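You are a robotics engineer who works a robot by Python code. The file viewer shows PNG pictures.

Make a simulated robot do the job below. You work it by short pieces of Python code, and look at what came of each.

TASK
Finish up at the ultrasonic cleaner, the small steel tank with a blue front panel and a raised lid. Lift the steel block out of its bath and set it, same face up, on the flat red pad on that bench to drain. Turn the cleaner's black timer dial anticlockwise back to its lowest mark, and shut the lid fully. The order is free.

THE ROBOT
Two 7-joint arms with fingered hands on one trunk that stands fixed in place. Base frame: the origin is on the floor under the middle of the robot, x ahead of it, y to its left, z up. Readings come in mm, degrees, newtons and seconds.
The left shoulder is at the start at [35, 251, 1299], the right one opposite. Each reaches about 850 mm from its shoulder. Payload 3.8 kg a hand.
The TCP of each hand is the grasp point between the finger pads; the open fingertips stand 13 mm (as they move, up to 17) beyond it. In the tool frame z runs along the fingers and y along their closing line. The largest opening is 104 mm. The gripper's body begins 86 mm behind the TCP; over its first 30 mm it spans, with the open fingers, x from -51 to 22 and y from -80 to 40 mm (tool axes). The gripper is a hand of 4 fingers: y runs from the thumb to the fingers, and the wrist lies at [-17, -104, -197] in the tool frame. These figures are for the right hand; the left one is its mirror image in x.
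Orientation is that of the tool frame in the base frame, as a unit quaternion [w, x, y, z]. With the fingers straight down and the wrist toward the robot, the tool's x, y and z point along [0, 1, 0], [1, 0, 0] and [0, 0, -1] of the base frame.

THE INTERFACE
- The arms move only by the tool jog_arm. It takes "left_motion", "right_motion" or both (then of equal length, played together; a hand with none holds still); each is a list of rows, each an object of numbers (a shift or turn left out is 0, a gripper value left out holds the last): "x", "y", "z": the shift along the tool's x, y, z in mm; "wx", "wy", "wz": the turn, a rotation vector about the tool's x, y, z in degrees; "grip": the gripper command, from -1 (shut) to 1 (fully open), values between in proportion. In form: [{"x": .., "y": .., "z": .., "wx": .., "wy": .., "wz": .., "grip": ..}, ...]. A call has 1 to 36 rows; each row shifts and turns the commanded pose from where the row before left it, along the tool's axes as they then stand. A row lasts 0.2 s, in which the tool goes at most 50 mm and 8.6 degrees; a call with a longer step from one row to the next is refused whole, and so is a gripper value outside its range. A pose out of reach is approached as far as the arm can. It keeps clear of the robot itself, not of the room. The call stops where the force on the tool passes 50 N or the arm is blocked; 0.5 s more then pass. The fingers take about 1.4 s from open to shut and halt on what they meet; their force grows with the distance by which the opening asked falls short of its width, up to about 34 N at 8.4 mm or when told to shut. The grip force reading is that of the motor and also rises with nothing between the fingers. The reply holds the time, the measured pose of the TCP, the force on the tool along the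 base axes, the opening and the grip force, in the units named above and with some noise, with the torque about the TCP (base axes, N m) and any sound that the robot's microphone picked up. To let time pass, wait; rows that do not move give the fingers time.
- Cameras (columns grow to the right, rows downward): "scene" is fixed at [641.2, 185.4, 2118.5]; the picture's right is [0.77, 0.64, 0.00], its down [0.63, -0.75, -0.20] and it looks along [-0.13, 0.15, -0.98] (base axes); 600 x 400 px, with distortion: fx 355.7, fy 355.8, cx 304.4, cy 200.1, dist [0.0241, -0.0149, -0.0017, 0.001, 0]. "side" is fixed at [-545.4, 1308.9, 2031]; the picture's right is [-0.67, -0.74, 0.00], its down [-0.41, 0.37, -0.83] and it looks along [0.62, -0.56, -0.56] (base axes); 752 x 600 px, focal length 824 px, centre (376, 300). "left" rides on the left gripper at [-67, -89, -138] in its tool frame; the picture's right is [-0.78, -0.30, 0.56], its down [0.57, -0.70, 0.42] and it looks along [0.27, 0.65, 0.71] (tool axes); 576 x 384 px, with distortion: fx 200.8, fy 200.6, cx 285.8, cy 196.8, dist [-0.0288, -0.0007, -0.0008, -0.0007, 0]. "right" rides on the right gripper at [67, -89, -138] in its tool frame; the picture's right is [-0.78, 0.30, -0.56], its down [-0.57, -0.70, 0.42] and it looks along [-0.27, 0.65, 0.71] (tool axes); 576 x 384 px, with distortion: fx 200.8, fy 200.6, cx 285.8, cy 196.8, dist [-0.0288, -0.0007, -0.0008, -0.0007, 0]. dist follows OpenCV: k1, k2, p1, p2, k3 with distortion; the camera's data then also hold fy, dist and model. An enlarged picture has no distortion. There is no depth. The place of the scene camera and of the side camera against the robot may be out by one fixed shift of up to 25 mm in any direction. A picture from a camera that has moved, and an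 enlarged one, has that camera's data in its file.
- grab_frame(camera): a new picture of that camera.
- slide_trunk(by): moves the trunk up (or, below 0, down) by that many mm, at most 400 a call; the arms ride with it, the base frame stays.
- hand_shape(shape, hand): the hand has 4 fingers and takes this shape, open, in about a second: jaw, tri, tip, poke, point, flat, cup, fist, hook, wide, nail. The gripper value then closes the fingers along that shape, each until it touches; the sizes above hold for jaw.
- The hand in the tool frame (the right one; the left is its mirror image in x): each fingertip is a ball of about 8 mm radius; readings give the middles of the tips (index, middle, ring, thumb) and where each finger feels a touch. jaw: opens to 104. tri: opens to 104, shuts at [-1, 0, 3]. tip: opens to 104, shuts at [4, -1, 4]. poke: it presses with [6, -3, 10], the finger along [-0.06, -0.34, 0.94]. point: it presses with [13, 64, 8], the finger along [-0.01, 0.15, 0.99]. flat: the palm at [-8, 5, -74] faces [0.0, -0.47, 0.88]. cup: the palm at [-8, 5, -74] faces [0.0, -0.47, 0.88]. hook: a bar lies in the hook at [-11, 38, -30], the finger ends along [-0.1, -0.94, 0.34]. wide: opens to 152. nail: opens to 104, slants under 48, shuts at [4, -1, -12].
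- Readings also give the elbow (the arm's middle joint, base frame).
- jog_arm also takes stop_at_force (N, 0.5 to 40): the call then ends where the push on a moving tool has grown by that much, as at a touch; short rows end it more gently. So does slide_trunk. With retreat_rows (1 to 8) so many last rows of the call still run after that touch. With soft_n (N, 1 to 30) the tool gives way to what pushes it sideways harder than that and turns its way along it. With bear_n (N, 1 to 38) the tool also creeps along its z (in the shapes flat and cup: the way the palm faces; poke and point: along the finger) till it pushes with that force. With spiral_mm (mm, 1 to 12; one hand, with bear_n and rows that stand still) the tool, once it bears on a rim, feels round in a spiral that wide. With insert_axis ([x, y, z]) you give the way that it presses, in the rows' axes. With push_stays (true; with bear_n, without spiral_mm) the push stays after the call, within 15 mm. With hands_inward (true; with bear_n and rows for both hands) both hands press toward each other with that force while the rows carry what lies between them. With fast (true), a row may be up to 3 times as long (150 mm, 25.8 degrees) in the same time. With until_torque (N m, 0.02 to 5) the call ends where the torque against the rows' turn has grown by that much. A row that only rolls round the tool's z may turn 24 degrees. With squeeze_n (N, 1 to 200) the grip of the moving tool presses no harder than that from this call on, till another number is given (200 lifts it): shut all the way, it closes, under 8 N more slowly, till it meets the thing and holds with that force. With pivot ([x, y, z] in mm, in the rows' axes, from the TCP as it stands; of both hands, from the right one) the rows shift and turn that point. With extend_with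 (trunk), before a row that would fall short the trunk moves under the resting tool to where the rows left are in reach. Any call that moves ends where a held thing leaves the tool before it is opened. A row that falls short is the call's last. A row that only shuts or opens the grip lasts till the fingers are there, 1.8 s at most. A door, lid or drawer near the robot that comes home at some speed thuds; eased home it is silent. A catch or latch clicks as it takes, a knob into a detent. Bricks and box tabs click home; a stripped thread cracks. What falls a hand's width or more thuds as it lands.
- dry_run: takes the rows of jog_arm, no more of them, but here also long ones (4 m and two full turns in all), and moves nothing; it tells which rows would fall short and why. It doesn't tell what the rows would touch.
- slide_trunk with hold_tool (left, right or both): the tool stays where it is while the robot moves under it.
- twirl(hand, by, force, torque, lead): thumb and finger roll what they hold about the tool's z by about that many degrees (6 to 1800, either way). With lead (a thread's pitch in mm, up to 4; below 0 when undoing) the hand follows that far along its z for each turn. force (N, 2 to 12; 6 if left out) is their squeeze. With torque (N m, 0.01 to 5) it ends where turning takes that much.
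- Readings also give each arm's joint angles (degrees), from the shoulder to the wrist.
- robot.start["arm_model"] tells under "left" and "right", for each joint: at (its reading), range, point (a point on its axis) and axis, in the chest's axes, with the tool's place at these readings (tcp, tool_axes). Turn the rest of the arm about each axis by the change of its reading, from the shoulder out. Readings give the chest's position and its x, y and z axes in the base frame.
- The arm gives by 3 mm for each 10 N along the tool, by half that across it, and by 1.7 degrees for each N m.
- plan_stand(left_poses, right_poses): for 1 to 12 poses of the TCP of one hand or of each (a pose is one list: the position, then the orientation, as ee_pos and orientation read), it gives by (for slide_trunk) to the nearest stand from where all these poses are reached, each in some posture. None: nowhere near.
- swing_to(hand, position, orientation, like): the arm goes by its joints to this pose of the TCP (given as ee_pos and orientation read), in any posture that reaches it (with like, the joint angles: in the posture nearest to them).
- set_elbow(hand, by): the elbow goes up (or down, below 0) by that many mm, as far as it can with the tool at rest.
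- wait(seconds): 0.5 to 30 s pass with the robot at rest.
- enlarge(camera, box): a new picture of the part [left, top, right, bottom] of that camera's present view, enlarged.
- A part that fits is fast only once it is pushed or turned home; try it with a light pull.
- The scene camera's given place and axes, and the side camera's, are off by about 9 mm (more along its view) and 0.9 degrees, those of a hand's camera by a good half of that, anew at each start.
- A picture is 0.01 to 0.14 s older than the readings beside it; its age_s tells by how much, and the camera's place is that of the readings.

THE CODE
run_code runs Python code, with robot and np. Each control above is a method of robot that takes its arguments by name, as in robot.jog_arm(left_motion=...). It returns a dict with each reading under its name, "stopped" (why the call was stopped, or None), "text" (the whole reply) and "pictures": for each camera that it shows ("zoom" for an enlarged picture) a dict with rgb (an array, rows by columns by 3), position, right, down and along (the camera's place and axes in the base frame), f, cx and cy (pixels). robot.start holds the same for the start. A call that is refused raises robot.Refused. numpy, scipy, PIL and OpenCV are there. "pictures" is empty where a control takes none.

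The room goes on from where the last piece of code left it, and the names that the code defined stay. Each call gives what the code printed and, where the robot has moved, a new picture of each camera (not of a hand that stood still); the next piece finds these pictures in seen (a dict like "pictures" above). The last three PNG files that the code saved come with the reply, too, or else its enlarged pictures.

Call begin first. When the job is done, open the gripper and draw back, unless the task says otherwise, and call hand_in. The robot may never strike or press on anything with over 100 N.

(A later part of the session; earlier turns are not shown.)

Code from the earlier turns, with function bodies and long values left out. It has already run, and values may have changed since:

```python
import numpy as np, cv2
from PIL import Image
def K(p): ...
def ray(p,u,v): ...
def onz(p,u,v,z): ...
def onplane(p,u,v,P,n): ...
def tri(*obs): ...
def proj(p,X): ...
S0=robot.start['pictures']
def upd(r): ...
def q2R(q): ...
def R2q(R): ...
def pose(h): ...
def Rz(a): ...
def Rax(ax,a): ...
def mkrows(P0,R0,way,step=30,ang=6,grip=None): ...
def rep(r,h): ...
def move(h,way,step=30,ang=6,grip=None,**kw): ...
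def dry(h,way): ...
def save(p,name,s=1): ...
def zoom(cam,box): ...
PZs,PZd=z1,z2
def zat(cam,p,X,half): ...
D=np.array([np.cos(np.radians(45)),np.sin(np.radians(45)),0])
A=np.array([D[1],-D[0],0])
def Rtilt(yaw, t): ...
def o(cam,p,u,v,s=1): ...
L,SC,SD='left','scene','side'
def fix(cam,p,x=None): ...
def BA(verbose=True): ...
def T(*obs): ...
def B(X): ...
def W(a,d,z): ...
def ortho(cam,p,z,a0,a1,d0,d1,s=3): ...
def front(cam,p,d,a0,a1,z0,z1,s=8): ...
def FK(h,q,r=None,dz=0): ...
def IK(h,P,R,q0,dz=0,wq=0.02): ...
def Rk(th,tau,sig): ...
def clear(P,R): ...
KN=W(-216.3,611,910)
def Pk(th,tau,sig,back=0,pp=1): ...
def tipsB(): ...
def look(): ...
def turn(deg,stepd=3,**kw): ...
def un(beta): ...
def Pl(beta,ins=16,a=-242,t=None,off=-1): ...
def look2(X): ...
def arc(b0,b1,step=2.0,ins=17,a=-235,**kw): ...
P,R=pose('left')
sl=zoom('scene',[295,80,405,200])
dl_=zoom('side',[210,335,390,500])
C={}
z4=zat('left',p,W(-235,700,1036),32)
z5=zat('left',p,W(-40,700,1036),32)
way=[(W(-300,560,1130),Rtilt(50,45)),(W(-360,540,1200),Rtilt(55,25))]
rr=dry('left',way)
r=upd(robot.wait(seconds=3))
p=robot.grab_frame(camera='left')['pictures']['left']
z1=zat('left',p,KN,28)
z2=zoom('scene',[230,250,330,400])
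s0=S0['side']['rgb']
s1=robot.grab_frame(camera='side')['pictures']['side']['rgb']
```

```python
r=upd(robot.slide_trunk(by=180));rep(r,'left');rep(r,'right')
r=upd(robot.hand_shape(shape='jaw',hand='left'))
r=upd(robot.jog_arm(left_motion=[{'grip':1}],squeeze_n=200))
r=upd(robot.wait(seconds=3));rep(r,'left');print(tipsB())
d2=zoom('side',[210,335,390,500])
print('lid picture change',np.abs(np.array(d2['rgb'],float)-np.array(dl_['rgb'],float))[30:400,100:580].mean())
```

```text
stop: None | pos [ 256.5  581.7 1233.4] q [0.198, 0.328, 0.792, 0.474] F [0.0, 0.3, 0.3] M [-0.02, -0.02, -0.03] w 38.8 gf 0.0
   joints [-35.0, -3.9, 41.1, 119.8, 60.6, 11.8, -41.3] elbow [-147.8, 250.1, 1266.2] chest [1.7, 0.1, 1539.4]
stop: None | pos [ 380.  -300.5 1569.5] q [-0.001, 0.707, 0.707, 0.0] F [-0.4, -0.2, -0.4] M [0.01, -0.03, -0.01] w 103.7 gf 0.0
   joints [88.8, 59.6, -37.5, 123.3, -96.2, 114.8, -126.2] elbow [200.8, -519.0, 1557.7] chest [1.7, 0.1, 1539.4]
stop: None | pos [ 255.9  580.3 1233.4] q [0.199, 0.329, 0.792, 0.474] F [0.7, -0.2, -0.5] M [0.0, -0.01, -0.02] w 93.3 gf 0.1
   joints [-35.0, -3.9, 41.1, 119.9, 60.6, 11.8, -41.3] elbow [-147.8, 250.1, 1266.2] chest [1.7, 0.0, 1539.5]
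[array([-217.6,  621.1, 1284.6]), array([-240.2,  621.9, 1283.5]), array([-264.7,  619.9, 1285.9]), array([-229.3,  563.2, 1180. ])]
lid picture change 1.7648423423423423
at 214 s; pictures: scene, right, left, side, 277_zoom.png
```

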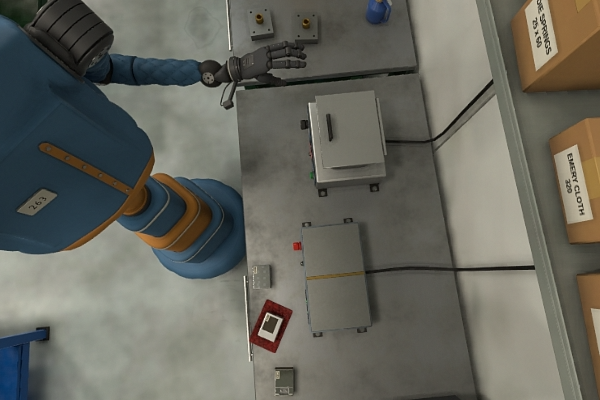

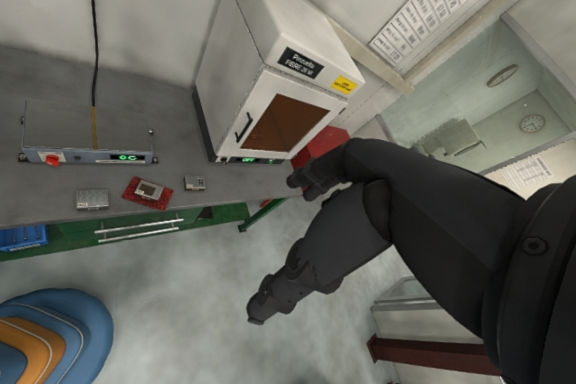

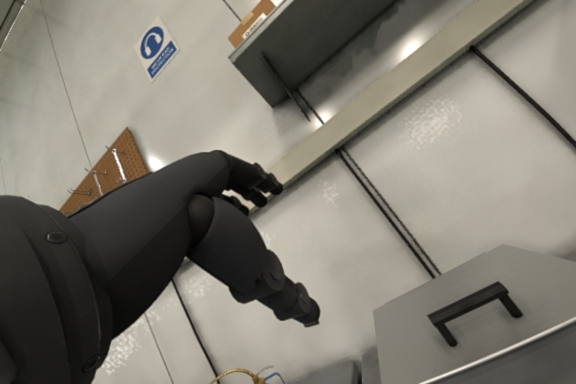

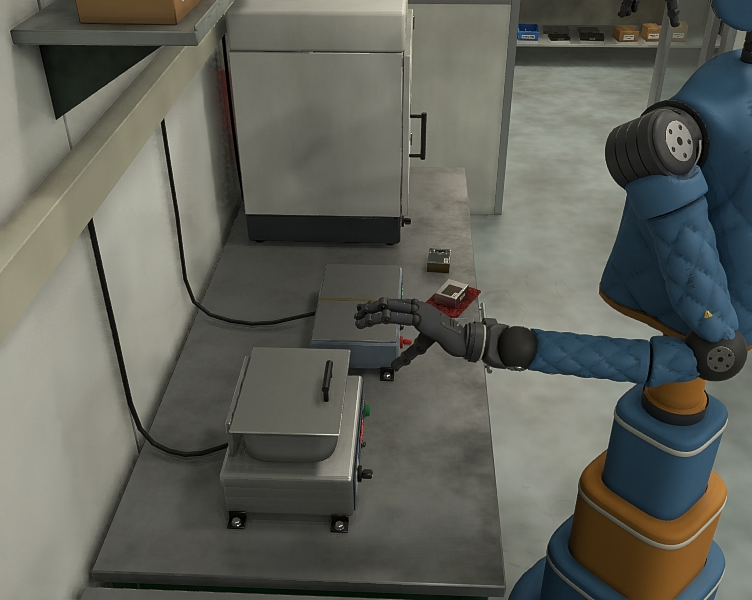

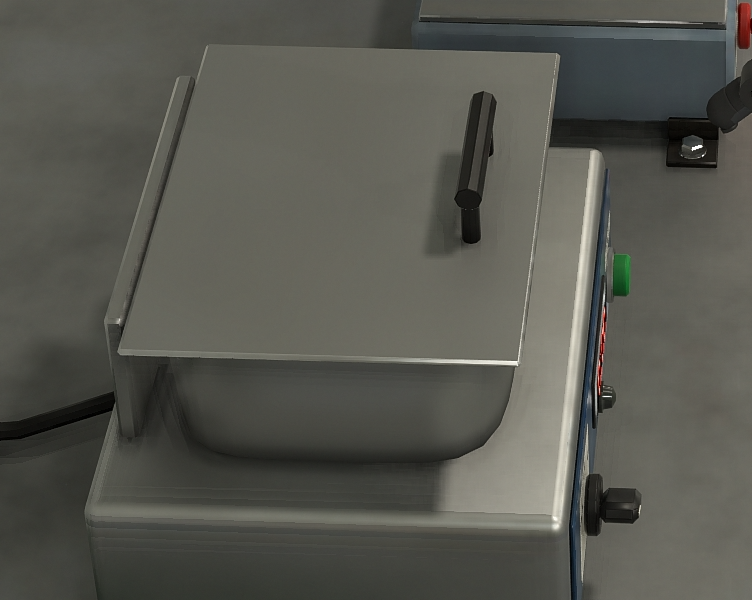

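Request:
hand_in()

```text
Handed in.
```

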